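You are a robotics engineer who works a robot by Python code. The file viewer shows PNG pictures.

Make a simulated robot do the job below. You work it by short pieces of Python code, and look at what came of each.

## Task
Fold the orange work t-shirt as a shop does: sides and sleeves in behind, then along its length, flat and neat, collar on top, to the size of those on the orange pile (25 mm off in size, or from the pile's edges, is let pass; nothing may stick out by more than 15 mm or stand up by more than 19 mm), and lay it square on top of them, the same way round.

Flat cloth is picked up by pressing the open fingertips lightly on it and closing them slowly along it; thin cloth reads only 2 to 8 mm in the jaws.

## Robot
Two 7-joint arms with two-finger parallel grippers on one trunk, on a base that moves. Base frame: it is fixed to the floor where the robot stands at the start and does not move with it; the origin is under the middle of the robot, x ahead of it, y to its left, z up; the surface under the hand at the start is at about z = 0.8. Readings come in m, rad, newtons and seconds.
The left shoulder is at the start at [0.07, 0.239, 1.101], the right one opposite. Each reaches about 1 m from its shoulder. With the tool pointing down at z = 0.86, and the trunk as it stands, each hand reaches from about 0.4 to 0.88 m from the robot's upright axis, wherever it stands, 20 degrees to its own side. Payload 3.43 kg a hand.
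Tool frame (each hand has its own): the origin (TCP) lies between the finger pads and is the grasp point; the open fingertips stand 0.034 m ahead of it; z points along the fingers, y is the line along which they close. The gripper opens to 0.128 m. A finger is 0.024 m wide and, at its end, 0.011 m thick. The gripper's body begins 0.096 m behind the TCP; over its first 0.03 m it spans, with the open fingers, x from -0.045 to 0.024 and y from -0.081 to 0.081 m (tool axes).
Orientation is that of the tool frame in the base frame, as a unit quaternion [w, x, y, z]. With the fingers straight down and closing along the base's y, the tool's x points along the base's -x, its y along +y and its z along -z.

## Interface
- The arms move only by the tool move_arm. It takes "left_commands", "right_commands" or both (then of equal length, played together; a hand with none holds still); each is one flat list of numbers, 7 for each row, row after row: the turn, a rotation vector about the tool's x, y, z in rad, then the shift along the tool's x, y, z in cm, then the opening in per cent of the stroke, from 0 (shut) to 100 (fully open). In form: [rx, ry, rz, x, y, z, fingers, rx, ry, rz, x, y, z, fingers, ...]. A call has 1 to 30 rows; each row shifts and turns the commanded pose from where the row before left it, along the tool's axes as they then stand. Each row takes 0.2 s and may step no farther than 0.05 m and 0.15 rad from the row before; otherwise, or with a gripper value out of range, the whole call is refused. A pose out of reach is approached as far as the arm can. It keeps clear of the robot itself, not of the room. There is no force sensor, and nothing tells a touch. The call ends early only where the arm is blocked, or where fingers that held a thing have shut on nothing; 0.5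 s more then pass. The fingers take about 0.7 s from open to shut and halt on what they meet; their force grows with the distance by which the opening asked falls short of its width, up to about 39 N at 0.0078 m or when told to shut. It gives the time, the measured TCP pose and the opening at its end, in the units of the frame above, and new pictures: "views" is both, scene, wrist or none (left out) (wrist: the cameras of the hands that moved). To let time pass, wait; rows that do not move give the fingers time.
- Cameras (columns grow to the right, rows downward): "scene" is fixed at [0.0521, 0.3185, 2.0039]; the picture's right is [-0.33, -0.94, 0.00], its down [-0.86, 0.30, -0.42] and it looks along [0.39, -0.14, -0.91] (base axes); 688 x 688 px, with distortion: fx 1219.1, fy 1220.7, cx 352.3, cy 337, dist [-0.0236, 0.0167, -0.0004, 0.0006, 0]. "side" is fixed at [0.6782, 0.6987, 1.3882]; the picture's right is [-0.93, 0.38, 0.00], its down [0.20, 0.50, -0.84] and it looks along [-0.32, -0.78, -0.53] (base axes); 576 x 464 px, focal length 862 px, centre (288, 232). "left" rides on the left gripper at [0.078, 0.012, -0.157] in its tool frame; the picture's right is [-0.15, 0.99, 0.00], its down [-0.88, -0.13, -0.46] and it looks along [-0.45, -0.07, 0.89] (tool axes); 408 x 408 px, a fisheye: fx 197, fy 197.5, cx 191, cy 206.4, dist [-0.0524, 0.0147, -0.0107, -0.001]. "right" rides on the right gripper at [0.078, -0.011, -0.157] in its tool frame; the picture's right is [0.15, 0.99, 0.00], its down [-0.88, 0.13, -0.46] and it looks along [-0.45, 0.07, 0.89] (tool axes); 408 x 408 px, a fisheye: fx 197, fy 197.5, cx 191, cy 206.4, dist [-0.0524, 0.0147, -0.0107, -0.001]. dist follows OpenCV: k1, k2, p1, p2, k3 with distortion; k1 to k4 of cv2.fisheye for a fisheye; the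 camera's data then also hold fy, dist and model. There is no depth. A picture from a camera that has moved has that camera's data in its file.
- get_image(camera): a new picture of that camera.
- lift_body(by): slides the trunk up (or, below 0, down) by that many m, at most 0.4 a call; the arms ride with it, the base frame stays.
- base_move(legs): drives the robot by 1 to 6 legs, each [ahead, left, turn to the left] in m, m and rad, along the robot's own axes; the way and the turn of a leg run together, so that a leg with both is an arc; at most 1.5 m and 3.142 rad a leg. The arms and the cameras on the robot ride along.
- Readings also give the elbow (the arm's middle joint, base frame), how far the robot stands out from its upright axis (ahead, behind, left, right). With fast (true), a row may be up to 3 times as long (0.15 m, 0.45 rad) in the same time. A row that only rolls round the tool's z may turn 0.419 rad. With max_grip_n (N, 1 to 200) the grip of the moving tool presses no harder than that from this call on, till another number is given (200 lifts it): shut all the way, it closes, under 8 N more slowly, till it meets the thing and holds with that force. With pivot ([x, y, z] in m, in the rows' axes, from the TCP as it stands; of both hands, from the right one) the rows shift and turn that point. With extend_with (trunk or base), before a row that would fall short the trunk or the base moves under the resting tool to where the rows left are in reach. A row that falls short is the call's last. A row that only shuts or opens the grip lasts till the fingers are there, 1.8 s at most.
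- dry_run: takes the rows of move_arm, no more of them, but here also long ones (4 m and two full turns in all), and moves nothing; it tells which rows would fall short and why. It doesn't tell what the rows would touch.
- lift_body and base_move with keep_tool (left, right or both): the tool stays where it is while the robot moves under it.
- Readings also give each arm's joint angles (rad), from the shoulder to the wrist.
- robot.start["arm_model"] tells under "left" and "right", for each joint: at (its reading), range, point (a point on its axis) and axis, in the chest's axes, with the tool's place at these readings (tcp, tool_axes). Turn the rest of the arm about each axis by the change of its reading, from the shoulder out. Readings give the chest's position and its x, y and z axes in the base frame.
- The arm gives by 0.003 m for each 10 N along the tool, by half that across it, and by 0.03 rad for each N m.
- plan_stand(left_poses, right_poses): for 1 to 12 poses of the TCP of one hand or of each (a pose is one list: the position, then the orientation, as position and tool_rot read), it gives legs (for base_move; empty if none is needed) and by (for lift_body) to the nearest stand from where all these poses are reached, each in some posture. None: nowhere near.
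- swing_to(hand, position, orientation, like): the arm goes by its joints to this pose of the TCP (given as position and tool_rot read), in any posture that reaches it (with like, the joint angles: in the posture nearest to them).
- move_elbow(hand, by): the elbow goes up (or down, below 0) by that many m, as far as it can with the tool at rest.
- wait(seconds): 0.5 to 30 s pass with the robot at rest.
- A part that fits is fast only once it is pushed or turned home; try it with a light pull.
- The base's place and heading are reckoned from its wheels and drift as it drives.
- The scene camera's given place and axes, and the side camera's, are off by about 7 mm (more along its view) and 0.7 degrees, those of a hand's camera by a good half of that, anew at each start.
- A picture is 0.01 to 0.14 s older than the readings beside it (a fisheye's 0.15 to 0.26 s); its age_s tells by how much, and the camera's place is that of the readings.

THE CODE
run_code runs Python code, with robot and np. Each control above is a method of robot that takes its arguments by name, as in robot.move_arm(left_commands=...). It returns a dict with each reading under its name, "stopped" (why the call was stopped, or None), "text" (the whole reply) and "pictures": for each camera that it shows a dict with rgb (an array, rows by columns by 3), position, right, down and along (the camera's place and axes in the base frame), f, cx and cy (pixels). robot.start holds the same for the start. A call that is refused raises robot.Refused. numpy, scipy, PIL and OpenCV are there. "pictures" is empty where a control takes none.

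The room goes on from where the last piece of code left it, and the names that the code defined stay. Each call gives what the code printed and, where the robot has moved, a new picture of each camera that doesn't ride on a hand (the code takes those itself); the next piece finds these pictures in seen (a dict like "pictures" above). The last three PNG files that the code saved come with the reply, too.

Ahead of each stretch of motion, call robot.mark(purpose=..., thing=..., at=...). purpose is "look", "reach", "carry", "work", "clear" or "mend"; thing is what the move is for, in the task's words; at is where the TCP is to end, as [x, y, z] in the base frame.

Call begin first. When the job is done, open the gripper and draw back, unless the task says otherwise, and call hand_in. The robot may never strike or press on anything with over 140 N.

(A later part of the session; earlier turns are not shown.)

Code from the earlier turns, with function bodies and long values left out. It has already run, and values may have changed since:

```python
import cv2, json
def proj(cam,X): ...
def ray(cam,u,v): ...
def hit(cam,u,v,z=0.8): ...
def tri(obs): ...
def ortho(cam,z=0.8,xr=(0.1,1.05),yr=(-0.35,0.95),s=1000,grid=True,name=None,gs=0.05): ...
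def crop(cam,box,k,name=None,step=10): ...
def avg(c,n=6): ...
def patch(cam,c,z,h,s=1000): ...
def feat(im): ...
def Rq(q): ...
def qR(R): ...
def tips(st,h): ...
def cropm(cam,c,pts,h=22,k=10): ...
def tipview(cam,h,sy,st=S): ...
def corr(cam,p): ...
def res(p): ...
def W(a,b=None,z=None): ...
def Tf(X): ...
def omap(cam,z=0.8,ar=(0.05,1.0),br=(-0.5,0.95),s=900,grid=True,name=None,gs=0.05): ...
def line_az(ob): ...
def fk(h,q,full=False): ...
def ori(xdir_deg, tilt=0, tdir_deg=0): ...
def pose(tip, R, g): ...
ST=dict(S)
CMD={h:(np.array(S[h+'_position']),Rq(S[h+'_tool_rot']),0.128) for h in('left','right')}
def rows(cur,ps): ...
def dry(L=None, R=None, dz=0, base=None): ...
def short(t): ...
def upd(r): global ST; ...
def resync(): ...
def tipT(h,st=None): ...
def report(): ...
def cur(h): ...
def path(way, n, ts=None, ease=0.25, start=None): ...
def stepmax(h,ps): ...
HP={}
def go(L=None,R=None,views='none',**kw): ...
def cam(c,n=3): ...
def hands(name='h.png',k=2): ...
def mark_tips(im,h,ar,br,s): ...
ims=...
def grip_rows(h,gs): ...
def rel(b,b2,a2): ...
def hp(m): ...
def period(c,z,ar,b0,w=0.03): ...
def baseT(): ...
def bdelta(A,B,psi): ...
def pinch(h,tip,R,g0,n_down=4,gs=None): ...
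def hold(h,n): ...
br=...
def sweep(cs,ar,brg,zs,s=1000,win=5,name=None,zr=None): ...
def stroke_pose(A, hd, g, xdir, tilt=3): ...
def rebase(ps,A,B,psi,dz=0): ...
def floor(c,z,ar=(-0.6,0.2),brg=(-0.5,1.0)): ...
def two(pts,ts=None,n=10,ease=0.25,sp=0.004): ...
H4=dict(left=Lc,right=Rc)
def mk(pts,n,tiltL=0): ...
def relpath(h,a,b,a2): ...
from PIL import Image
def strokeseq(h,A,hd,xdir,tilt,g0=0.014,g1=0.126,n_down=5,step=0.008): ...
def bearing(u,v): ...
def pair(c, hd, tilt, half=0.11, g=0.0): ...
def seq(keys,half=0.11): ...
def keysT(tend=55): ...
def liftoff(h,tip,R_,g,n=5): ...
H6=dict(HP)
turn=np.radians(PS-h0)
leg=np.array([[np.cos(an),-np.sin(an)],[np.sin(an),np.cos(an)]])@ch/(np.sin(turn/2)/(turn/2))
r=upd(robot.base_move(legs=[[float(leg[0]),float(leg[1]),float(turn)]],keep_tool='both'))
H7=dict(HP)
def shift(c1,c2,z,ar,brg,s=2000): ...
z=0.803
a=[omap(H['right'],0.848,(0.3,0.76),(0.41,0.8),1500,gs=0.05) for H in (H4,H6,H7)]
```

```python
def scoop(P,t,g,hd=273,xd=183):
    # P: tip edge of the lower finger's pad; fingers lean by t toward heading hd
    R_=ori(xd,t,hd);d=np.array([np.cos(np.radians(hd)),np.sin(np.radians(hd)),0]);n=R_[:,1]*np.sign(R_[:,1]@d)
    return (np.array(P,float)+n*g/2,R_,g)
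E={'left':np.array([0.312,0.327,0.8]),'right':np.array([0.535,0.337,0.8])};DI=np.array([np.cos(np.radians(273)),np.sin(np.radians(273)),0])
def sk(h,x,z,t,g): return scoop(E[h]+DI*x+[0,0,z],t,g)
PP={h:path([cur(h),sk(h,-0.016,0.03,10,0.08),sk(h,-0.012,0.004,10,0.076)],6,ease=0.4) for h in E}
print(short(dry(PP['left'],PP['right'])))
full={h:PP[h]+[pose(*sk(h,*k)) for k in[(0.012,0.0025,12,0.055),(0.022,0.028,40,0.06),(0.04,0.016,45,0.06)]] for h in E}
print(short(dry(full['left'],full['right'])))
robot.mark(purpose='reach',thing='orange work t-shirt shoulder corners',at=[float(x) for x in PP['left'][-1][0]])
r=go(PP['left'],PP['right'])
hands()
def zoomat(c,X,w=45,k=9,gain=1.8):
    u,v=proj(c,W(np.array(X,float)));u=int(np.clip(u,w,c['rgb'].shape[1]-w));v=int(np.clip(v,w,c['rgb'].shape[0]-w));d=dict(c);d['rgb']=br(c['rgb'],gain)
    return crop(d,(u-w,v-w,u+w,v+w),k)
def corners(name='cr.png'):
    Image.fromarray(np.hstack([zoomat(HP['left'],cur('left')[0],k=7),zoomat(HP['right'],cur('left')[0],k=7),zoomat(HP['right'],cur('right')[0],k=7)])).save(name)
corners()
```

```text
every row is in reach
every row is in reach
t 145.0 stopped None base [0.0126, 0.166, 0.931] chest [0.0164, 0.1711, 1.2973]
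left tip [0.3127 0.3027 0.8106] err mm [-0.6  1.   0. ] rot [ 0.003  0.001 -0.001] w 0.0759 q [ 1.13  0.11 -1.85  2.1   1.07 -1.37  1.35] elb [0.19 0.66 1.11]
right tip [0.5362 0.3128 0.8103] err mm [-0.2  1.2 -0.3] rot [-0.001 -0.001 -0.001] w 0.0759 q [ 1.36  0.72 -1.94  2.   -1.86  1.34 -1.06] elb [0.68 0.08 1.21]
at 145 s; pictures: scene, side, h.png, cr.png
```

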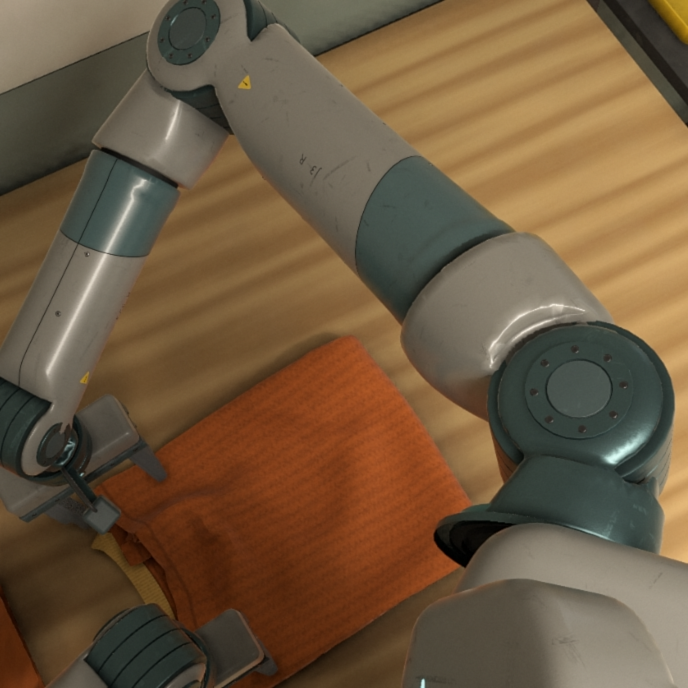

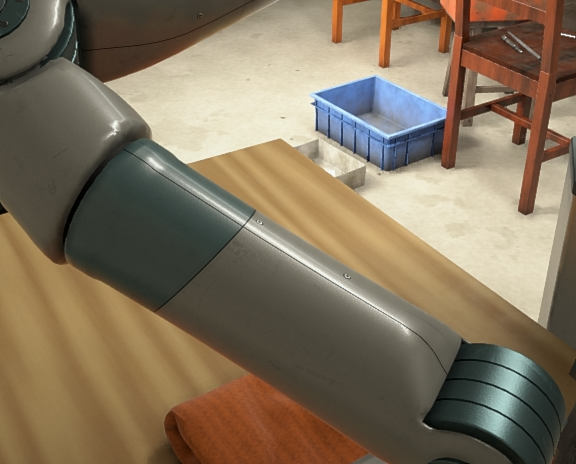

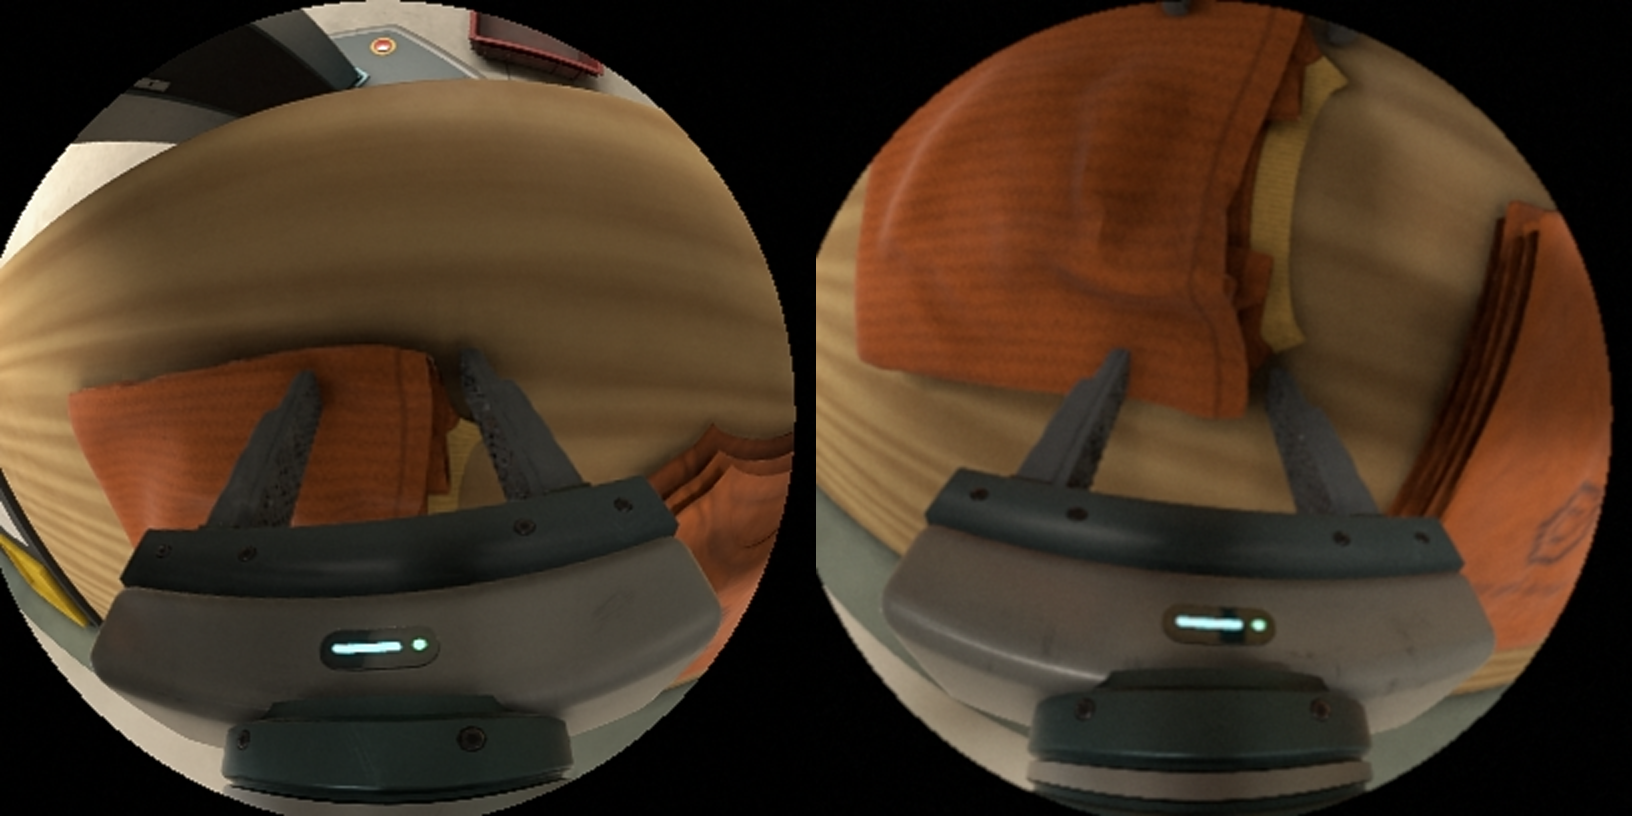

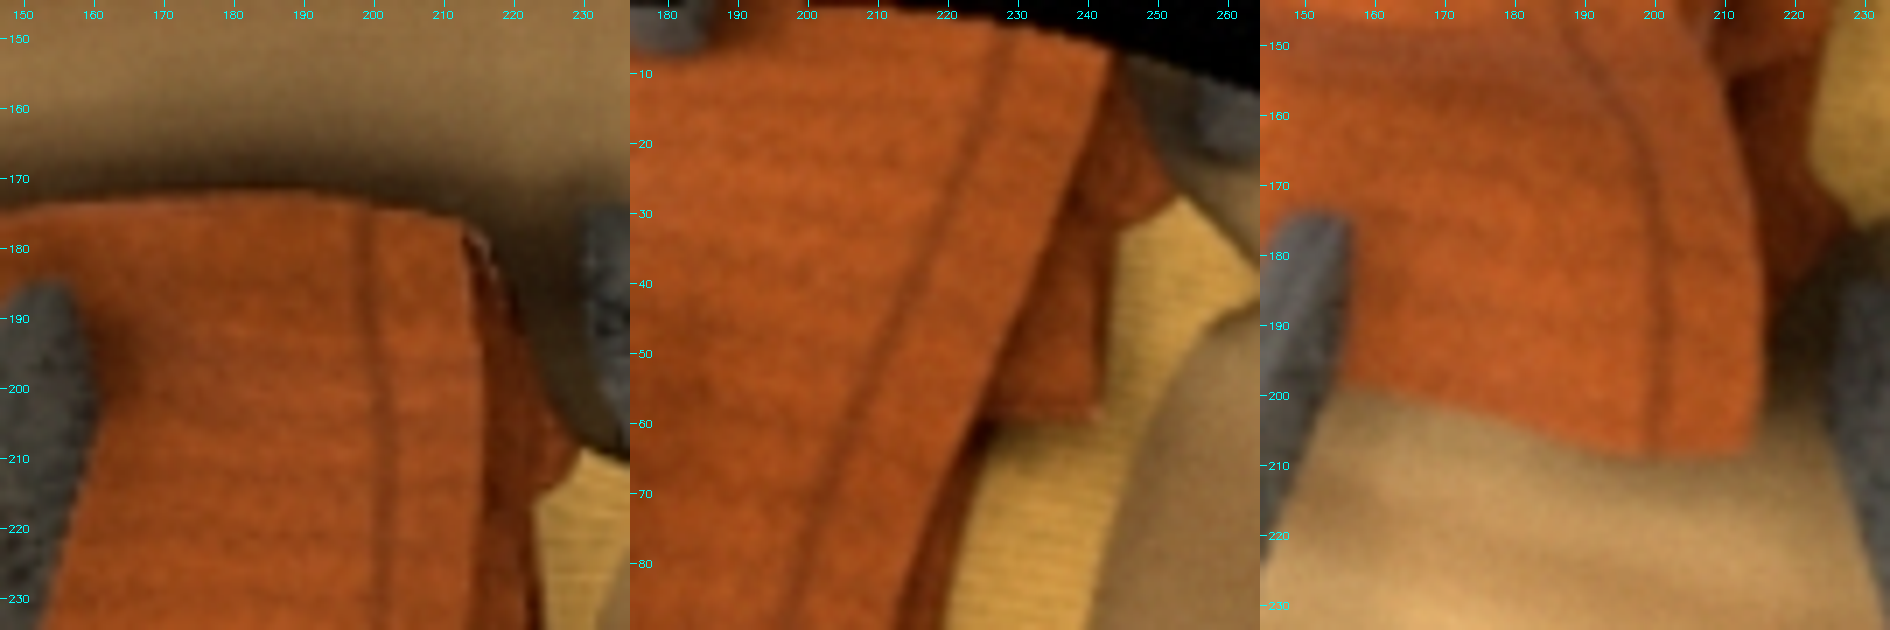

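```python
K=[(-0.008,0.0022,10,0.072),(-0.002,0.002,10.3,0.066),(0.004,0.002,10.8,0.060),(0.010,0.0021,11.5,0.054),(0.015,0.0023,12.3,0.049),(0.019,0.0025,13,0.045)]
PP={h:[pose(*sk(h,*k)) for k in K] for h in E}
robot.mark(purpose='reach',thing='orange work t-shirt shoulder corners',at=[float(x) for x in PP['left'][-1][0]])
r=go(PP['left'],PP['right'])
hands();corners()
```

```text
t 147.0 stopped None base [0.0126, 0.166, 0.931] chest [0.0163, 0.171, 1.2973]
left tip [0.313  0.2878 0.808 ] err mm [-1.   1.7  0.4] rot [ 0.001  0.005 -0.001] w 0.044 q [ 1.11  0.11 -1.84  2.1   1.07 -1.33  1.33] elb [0.19 0.66 1.1 ]
right tip [0.5366 0.2977 0.8078] err mm [-0.7  1.5  0.2] rot [ 0.001 -0.003 -0.   ] w 0.0451 q [ 1.36  0.71 -1.96  2.   -1.85  1.38 -1.06] elb [0.68 0.09 1.21]
at 147 s; pictures: scene, side, h.png, cr.png
```

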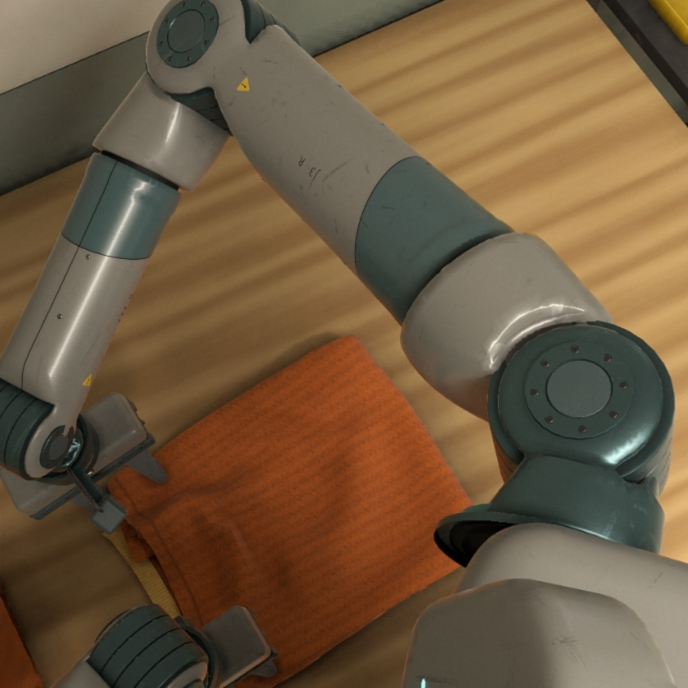

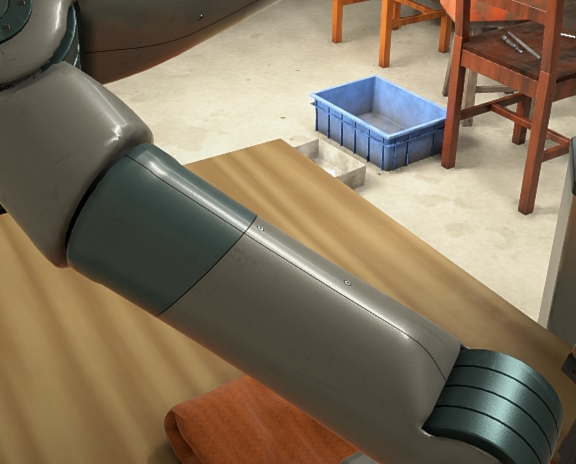

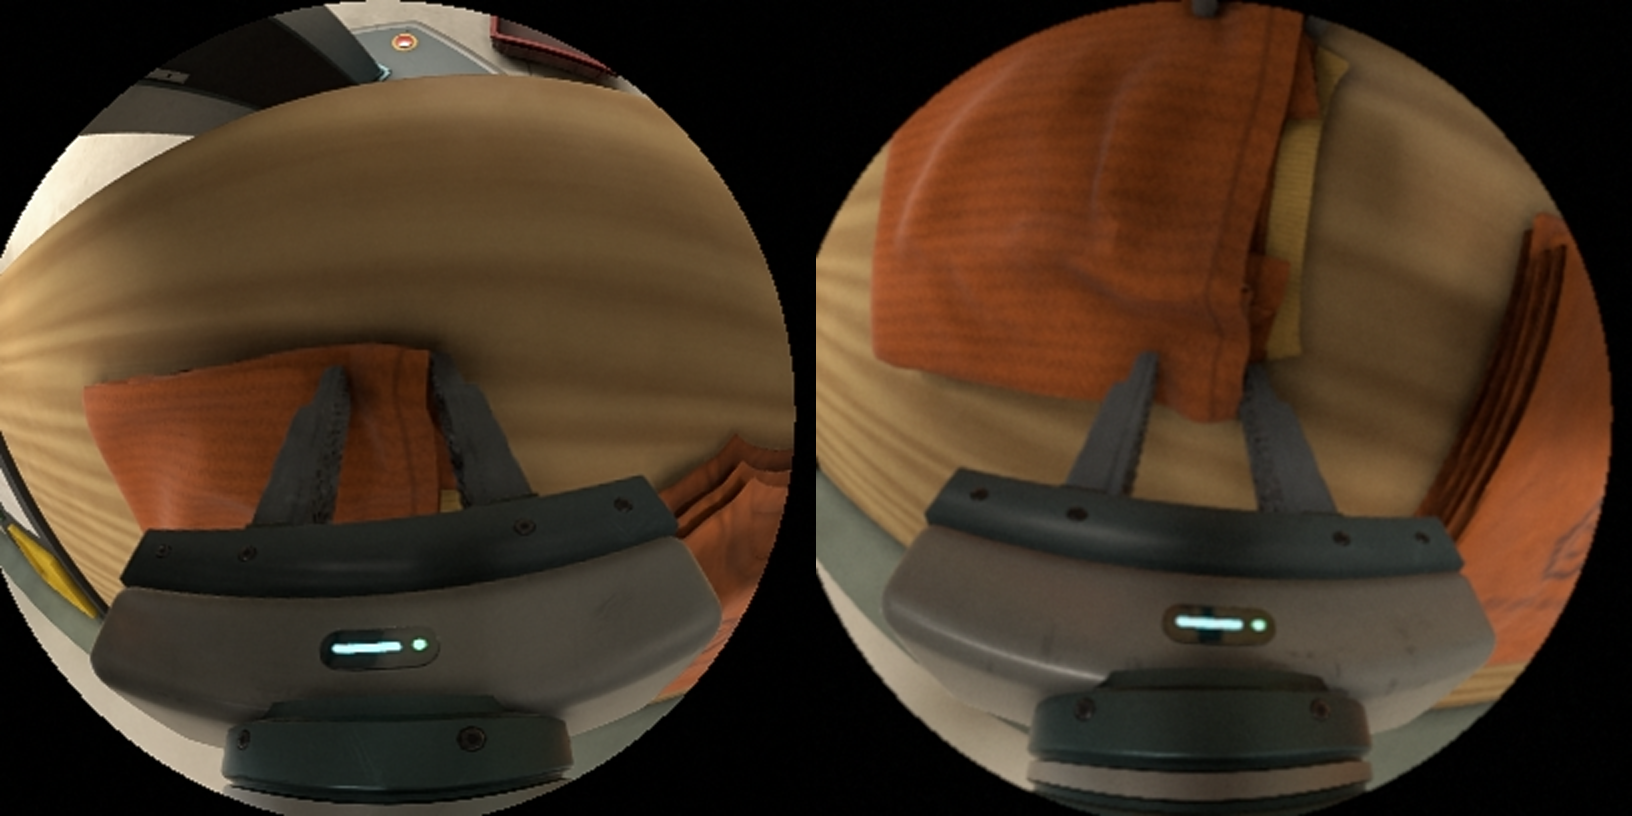

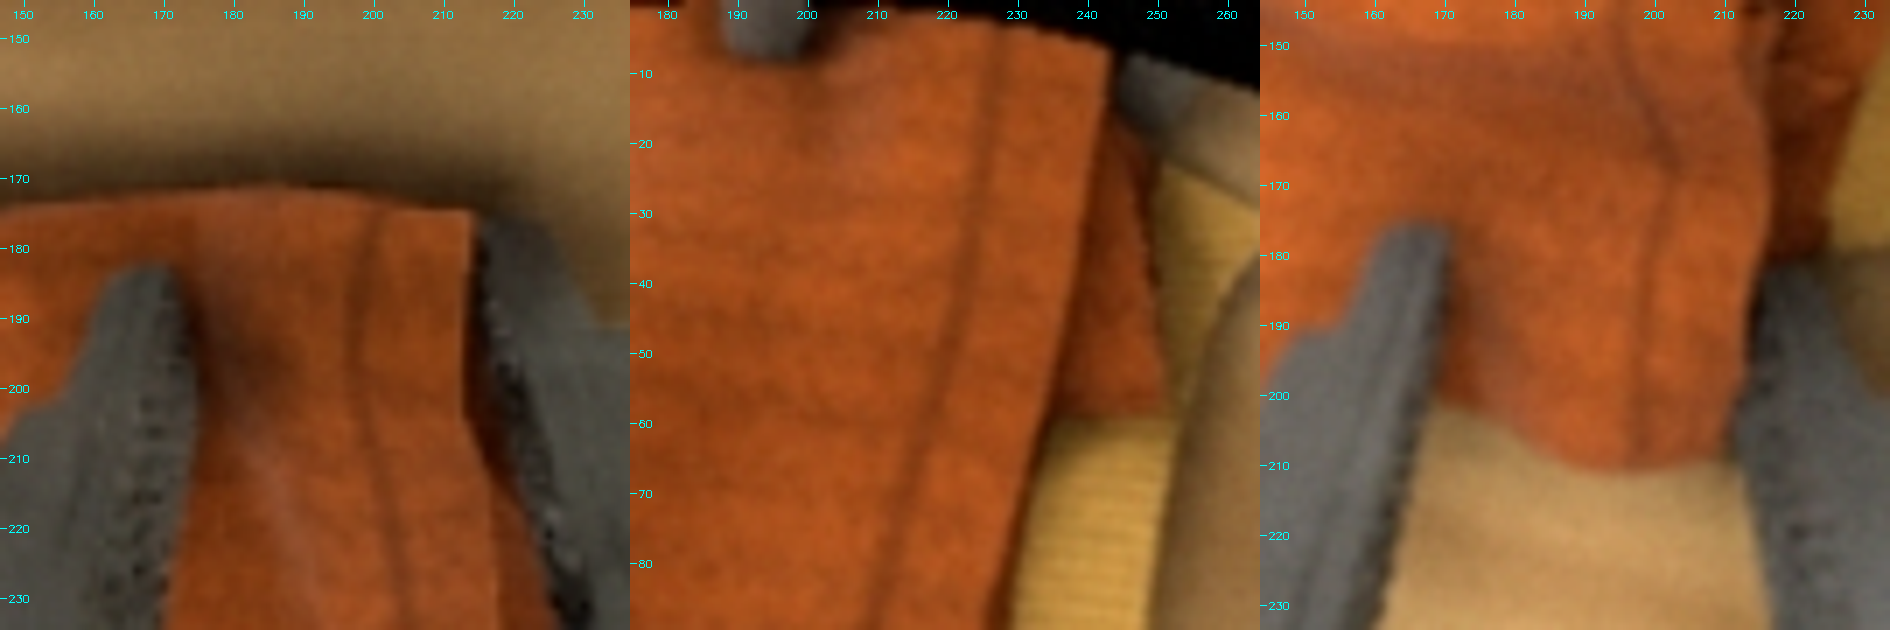

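```python
K=[(0.022,0.006,19,0.045),(0.025,0.011,26,0.049),(0.029,0.016,33,0.053),(0.033,0.020,39,0.056),(0.037,0.022,43,0.056)]
PP={h:[pose(*sk(h,*k)) for k in K] for h in E}
print(short(dry(PP['left'],PP['right'])),stepmax('left',PP['left']))
robot.mark(purpose='reach',thing='orange work t-shirt shoulder corners',at=[float(x) for x in PP['left'][-1][0]])
r=go(PP['left'],PP['right'])
hands();corners()
```

```text
every row is in reach (np.float64(0.122), np.float64(0.68))
t 148.5 stopped None base [0.0126, 0.166, 0.931] chest [0.0155, 0.1722, 1.2969]
left tip [0.3138 0.2722 0.8411] err mm [-1.2  2.5  0.1] rot [ 0.005 -0.001 -0.001] w 0.0562 q [ 1.01  0.36 -1.7   2.05  1.41 -0.92  0.85] elb [0.09 0.71 1.07]
right tip [0.5366 0.2814 0.8413] err mm [-1.4  1.9  0.1] rot [-0.004 -0.002 -0.004] w 0.0566 q [ 1.39  0.44 -2.03  1.68 -1.49  1.74 -1.14] elb [0.65 0.2  1.21]
at 149 s; pictures: scene, side, h.png, cr.png
```

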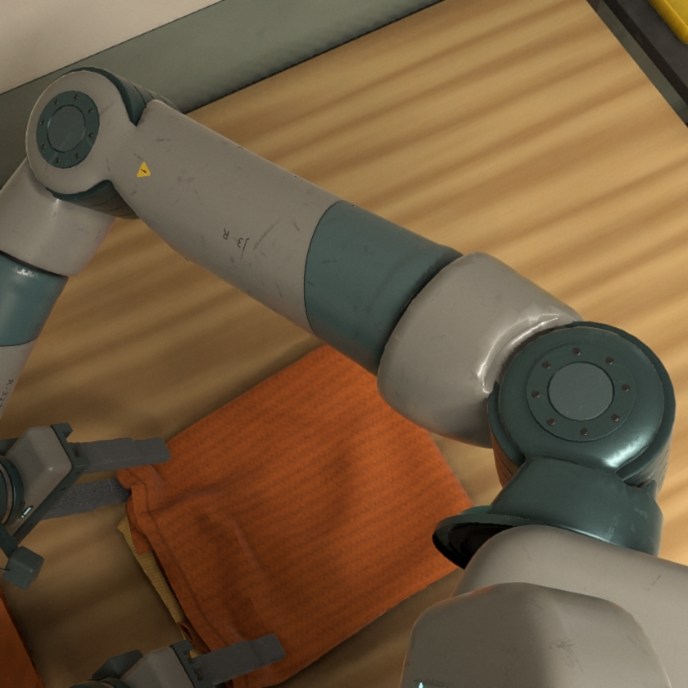

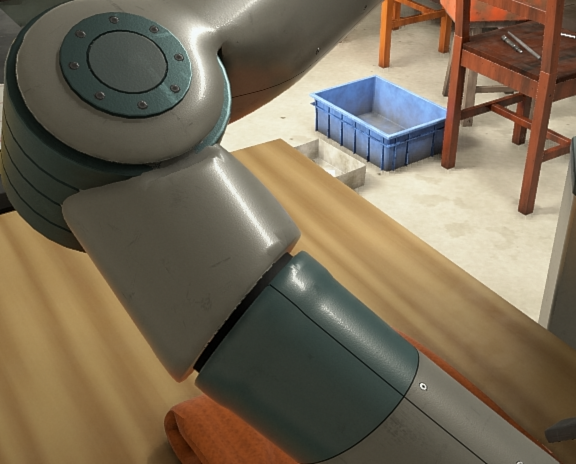

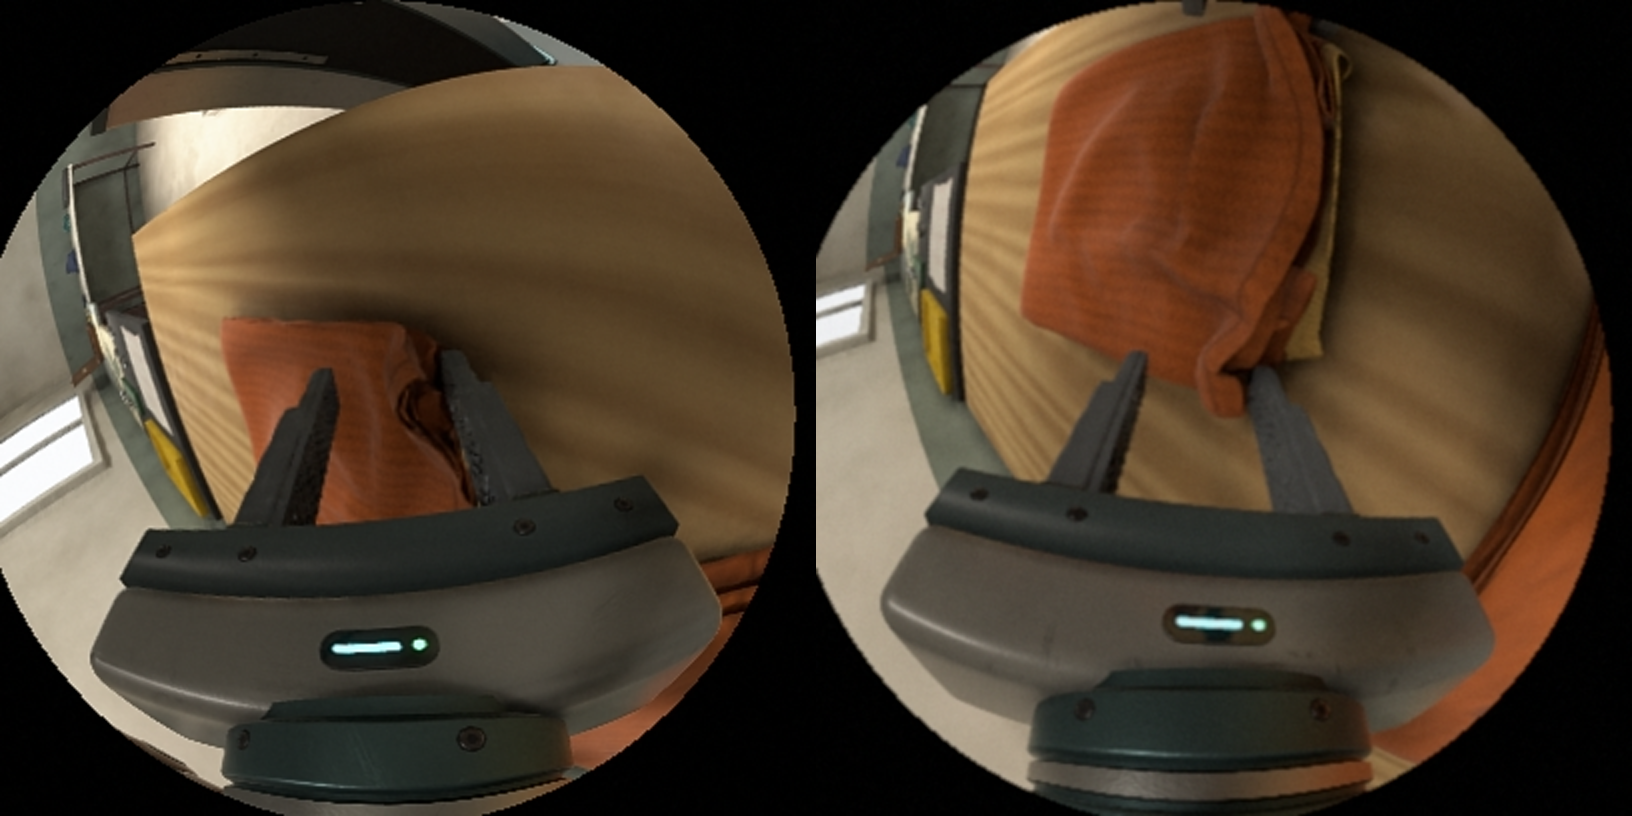

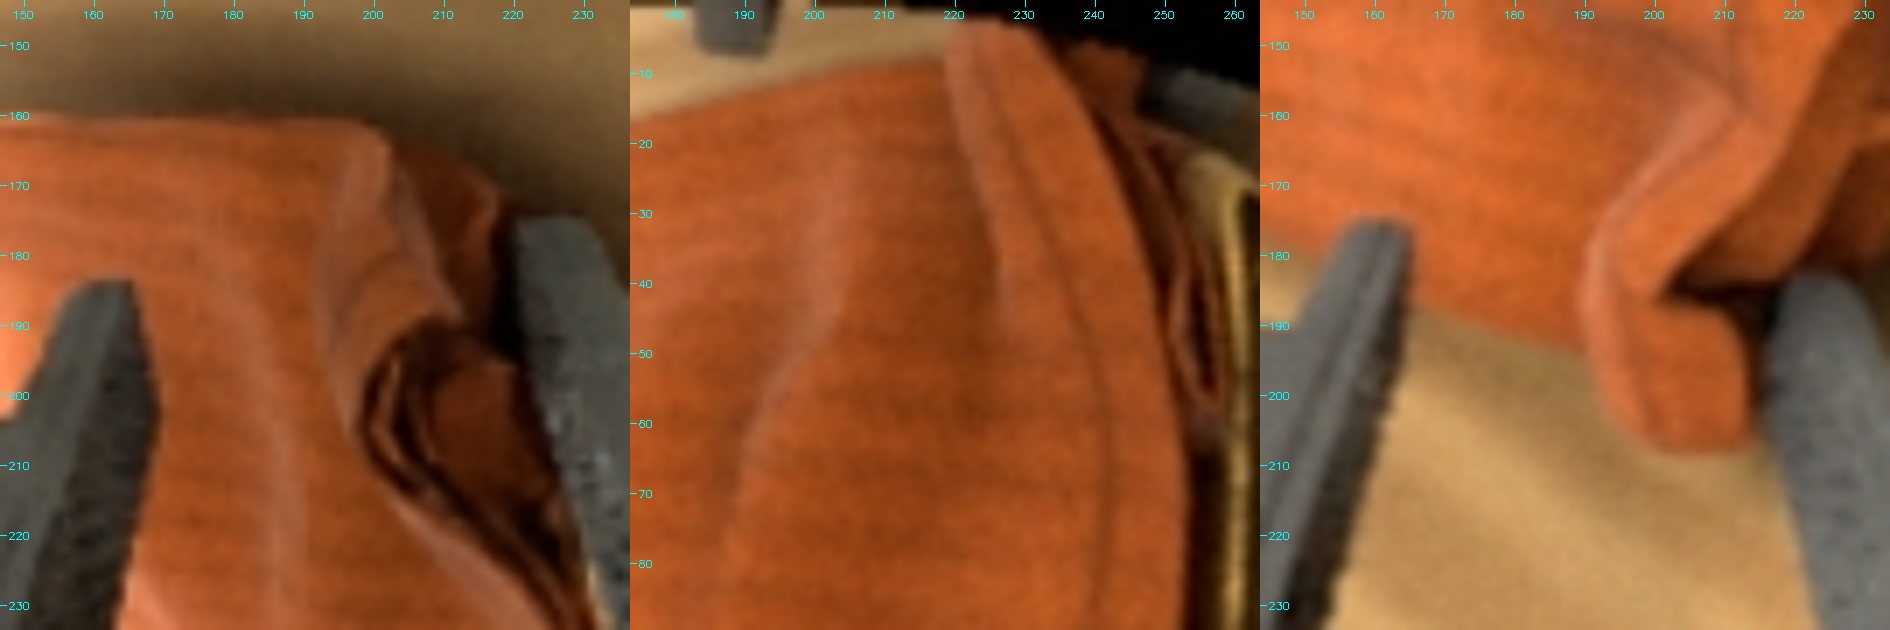

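```python
sc=cam('scene',5);H8={h:cam(h,6) for h in('left','right')}
d=dict(sc);d['rgb']=br(sc['rgb'],1.8);crop(d,(70,430,270,688),5,'sc.png')
d=dict(H8['right']);d['rgb']=br(d['rgb'],2.2);a=crop(d,(185,0,285,110),9);b=crop(d,(180,110,280,220),9)
Image.fromarray(np.hstack([a,b])).save('cr.png')
d=dict(H8['left']);d['rgb']=br(d['rgb'],2.8);crop(d,(170,145,260,260),9,'cl.png')
```

```text
at 149 s; pictures: sc.png, cr.png, cl.png
```

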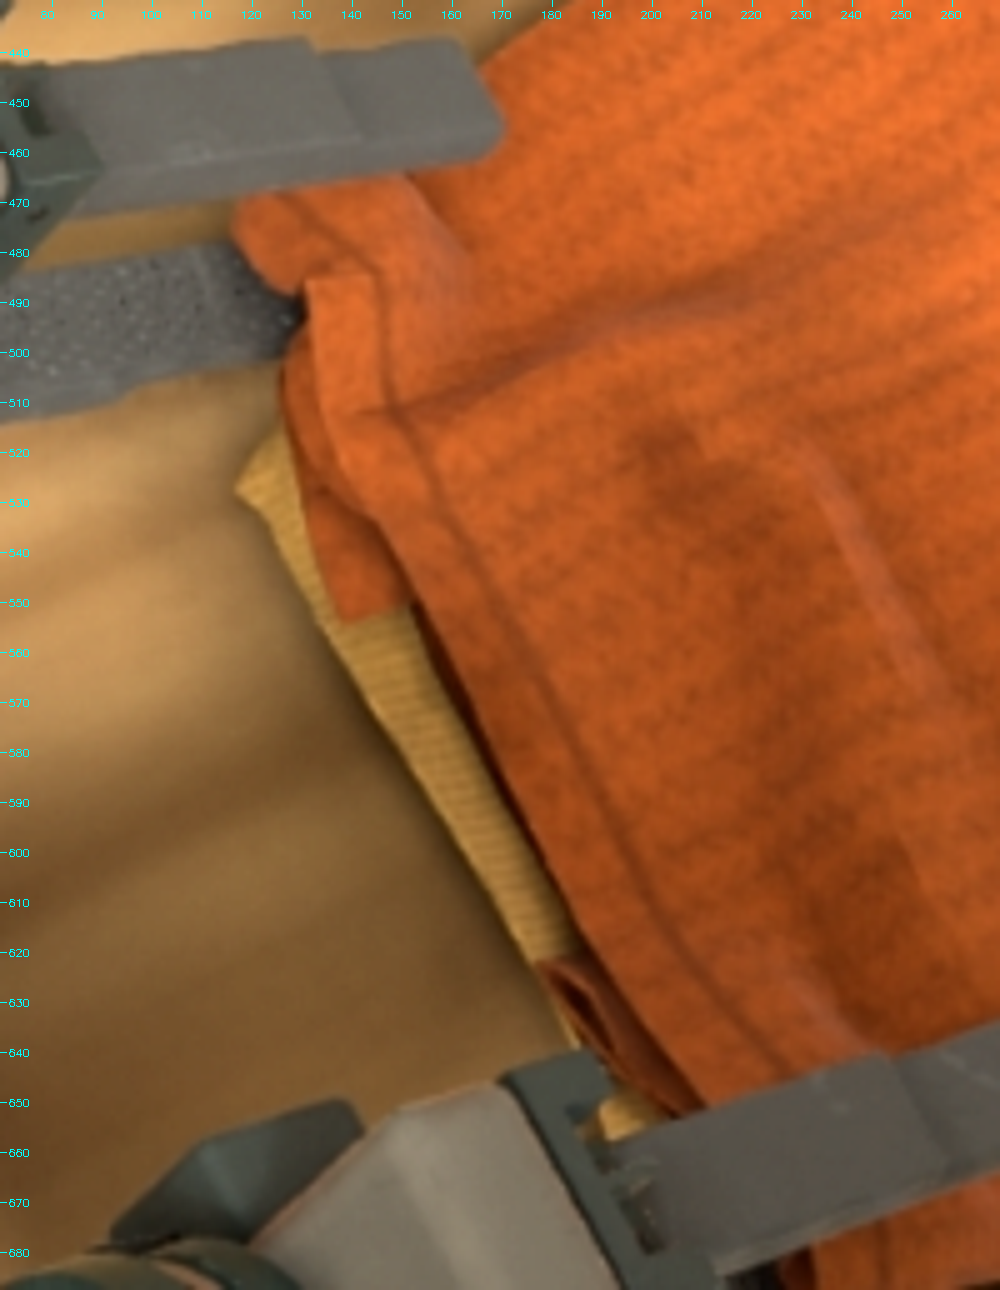

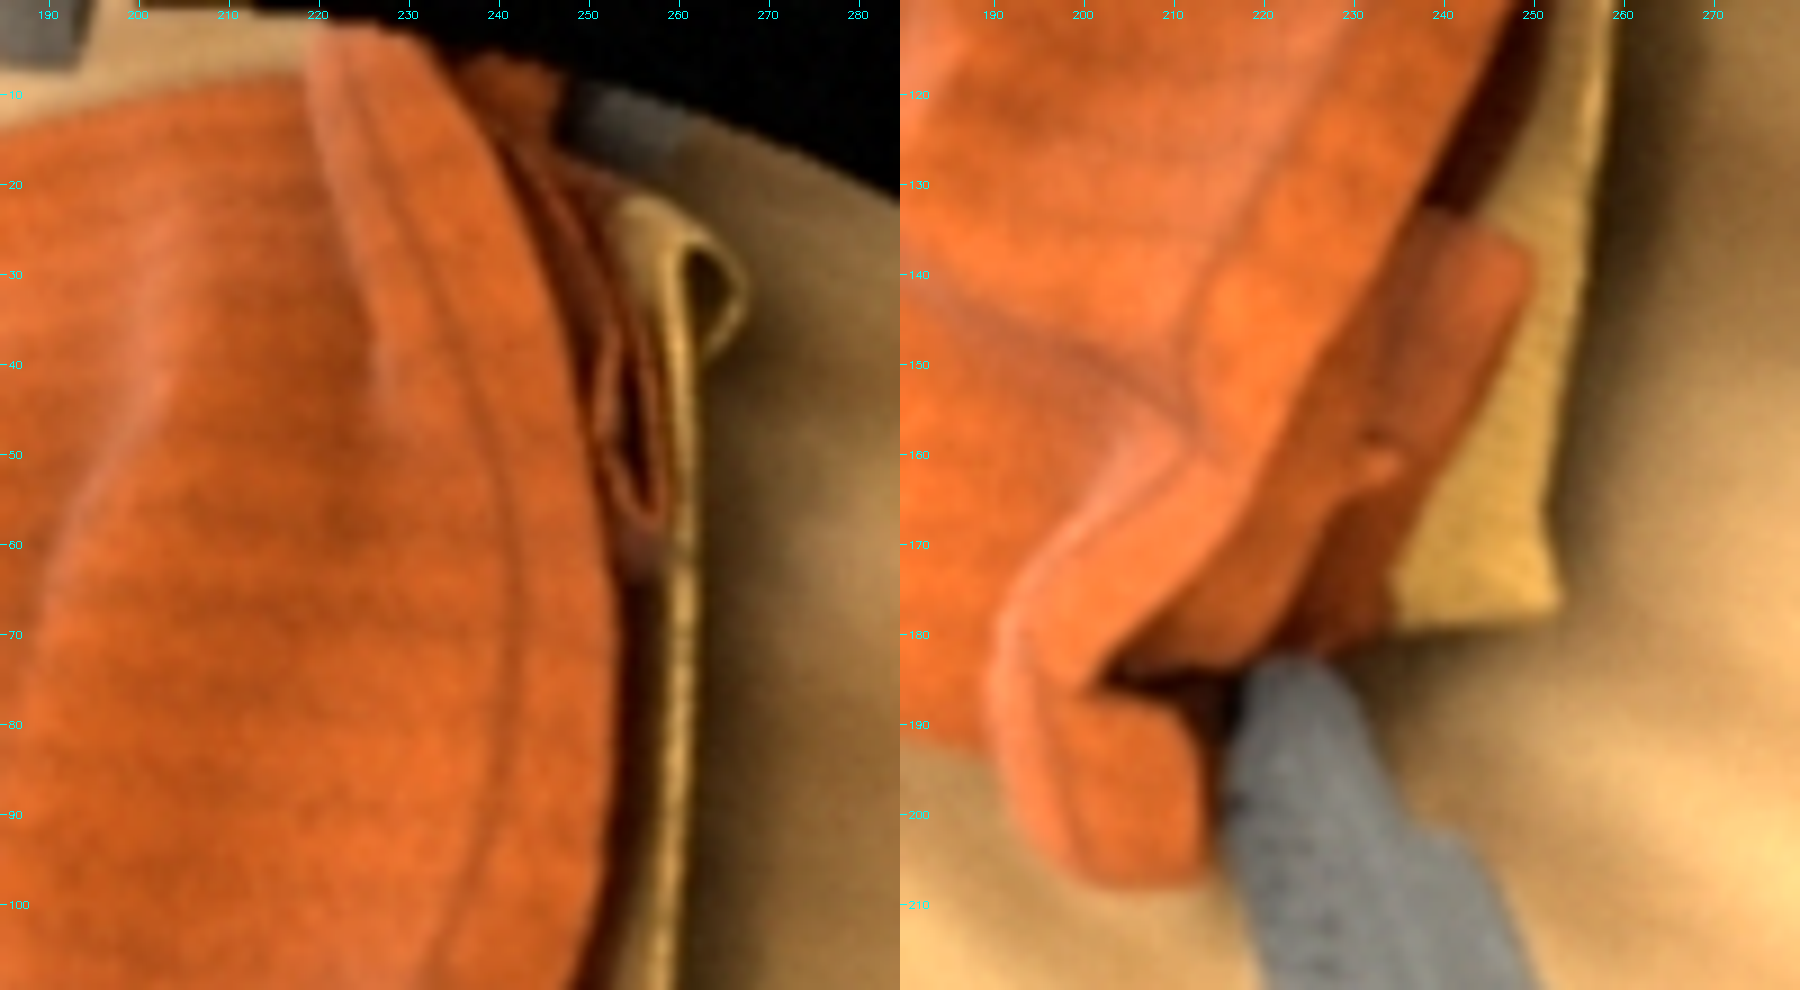

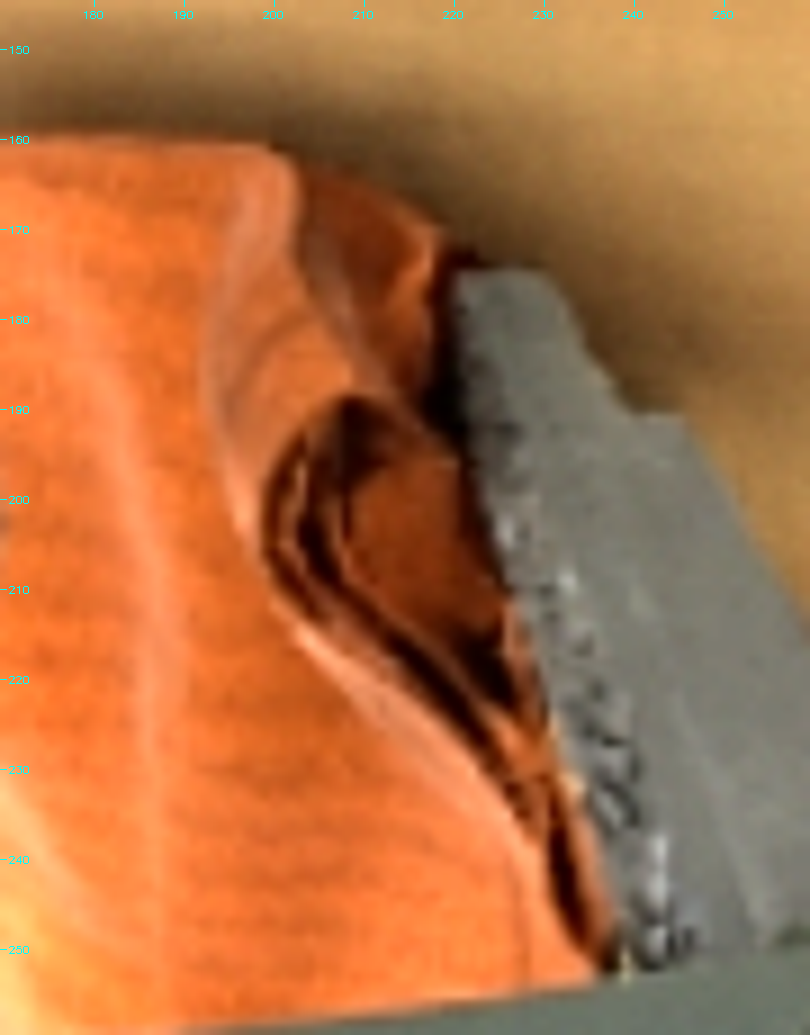

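```python
def shifted(c,da,db):
    d=dict(c);d['position']=np.array(c['position'])+W(np.array([da,db,0.]));return d
s2=shifted(sc,0.001,-0.0065);Rr=H8['right'];Ll=H8['left']
for n,o in {'upper tip corner':[(s2,167.5,461),(Rr,162,175)],'far collar tip':[(s2,117,528),(Rr,252.5,177)],'hem kink':[(s2,131,485),(Rr,201,186)],'far flap corner':[(s2,138,554),(Rr,250,138)],'near flap corner':[(s2,177,622),(Rr,257,58)],'near collar tip':[(s2,187,657),(Rr,261,26)],'hem far corner':[(s2,116,474),(Rr,213,207)],'hem mid':[(s2,147,534),(Rr,228,148)]}.items():
    X,e=tri(o);print(n,np.round(Tf(X),4),e)
for h in E:
    t,R_,g=tipT(h) if False else cur(h)
    print(h,{k:np.round(Tf(v),4) for k,v in tips(ST,h).items()})
```

```text
upper tip corner [0.5271 0.2548 0.8606] [array([-0.4, -0.6]), array([ 0.2, -0.6])]
far collar tip [0.5098 0.3277 0.7976] [array([-0.2, -0.5]), array([ 0.2, -0.4])]
hem kink [0.5267 0.2964 0.8442] [array([0.1, 0.2]), array([-0.1,  0.2])]
far flap corner [0.4693 0.32   0.814 ] [array([0. , 0.5]), array([-0.3,  0.3])]
near flap corner [0.3872 0.3153 0.8265] [array([-0.5,  1.1]), array([-1. ,  0.5])]
near collar tip [0.3511 0.3205 0.8374] [array([-0.3,  0.6]), array([-0.5,  0.2])]
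hem far corner [0.5515 0.305  0.8257] [array([-0.2, -0.1]), array([ 0. , -0.2])]
hem mid [0.4835 0.3032 0.8211] [array([-0.5, -1.7]), array([ 0.9, -1.4])]
left {(-1, -1, 0): array([0.3269, 0.2522, 0.8602]), (-1, -1, 1): array([0.3273, 0.2442, 0.8676]), (-1, 1, 0): array([0.3248, 0.2935, 0.8221]), (-1, 1, 1): array([0.3244, 0.3015, 0.8146]), (1, -1, 0): array([0.3029, 0.251 , 0.8602]), (1, -1, 1): array([0.3033, 0.2429, 0.8676]), (1, 1, 0): array([0.3008, 0.2922, 0.822 ]), (1, 1, 1): array([0.3004, 0.3003, 0.8146])}
right {(-1, -1, 0): array([0.5495, 0.2614, 0.8607]), (-1, -1, 1): array([0.5499, 0.2534, 0.8683]), (-1, 1, 0): array([0.5476, 0.3026, 0.822 ]), (-1, 1, 1): array([0.5472, 0.3106, 0.8144]), (1, -1, 0): array([0.5256, 0.2603, 0.8607]), (1, -1, 1): array([0.5259, 0.2523, 0.8682]), (1, 1, 0): array([0.5236, 0.3015, 0.8219]), (1, 1, 1): array([0.5233, 0.3095, 0.8144])}
at 149 s; pictures: none, as the robot has not moved
```

```python
KK={'left':[(0.040,0.0185,43,0.056),(0.044,0.0145,43,0.056),(0.048,0.011,42,0.056),(0.053,0.0085,41,0.056)],
    'right':[(0.037,0.017,40,0.058),(0.039,0.012,37,0.060),(0.043,0.008,35,0.060),(0.049,0.0068,33,0.060)]}
PP={h:[pose(*sk(h,*k)) for k in KK[h]] for h in E}
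print(short(dry(PP['left'],PP['right'])),stepmax('left',PP['left']))
robot.mark(purpose='reach',thing='orange work t-shirt shoulder corners',at=[float(x) for x in PP['left'][-1][0]])
r=go(PP['left'],PP['right'])
def views3():
    global sc,s2
    sc=cam('scene',5);s2=shifted(sc,0.001,-0.0065)
    for h in('left','right'): HP[h]=cam(h,6)
    d=dict(sc);d['rgb']=br(sc['rgb'],1.8);crop(d,(70,420,300,688),5,'sc.png')
    d=dict(HP['right']);d['rgb']=br(d['rgb'],2.2);a=crop(d,(175,0,285,120),8);b=crop(d,(165,110,275,230),8)
    Image.fromarray(np.hstack([a,b])).save('cr.png')
    d=dict(HP['left']);d['rgb']=br(d['rgb'],2.8);crop(d,(150,145,260,260),9,'cl.png')
views3()
```

```text
every row is in reach (np.float64(0.017), np.float64(0.63))
t 151.0 stopped None base [0.0126, 0.166, 0.931] chest [0.0157, 0.1717, 1.2969]
left tip [0.3152 0.2551 0.8277] err mm [-0.7  2.1  0.9] rot [ 0.    -0.002  0.001] w 0.0562 q [ 0.99  0.32 -1.72  2.04  1.33 -0.93  0.92] elb [0.1  0.7  1.06]
right tip [0.5384 0.2639 0.823 ] err mm [-0.5  1.  -0.3] rot [-0.003 -0.002 -0.   ] w 0.0596 q [ 1.39  0.57 -2.02  1.84 -1.62  1.61 -1.1 ] elb [0.66 0.15 1.21]
at 151 s; pictures: scene, side, sc.png, cr.png, cl.png
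```

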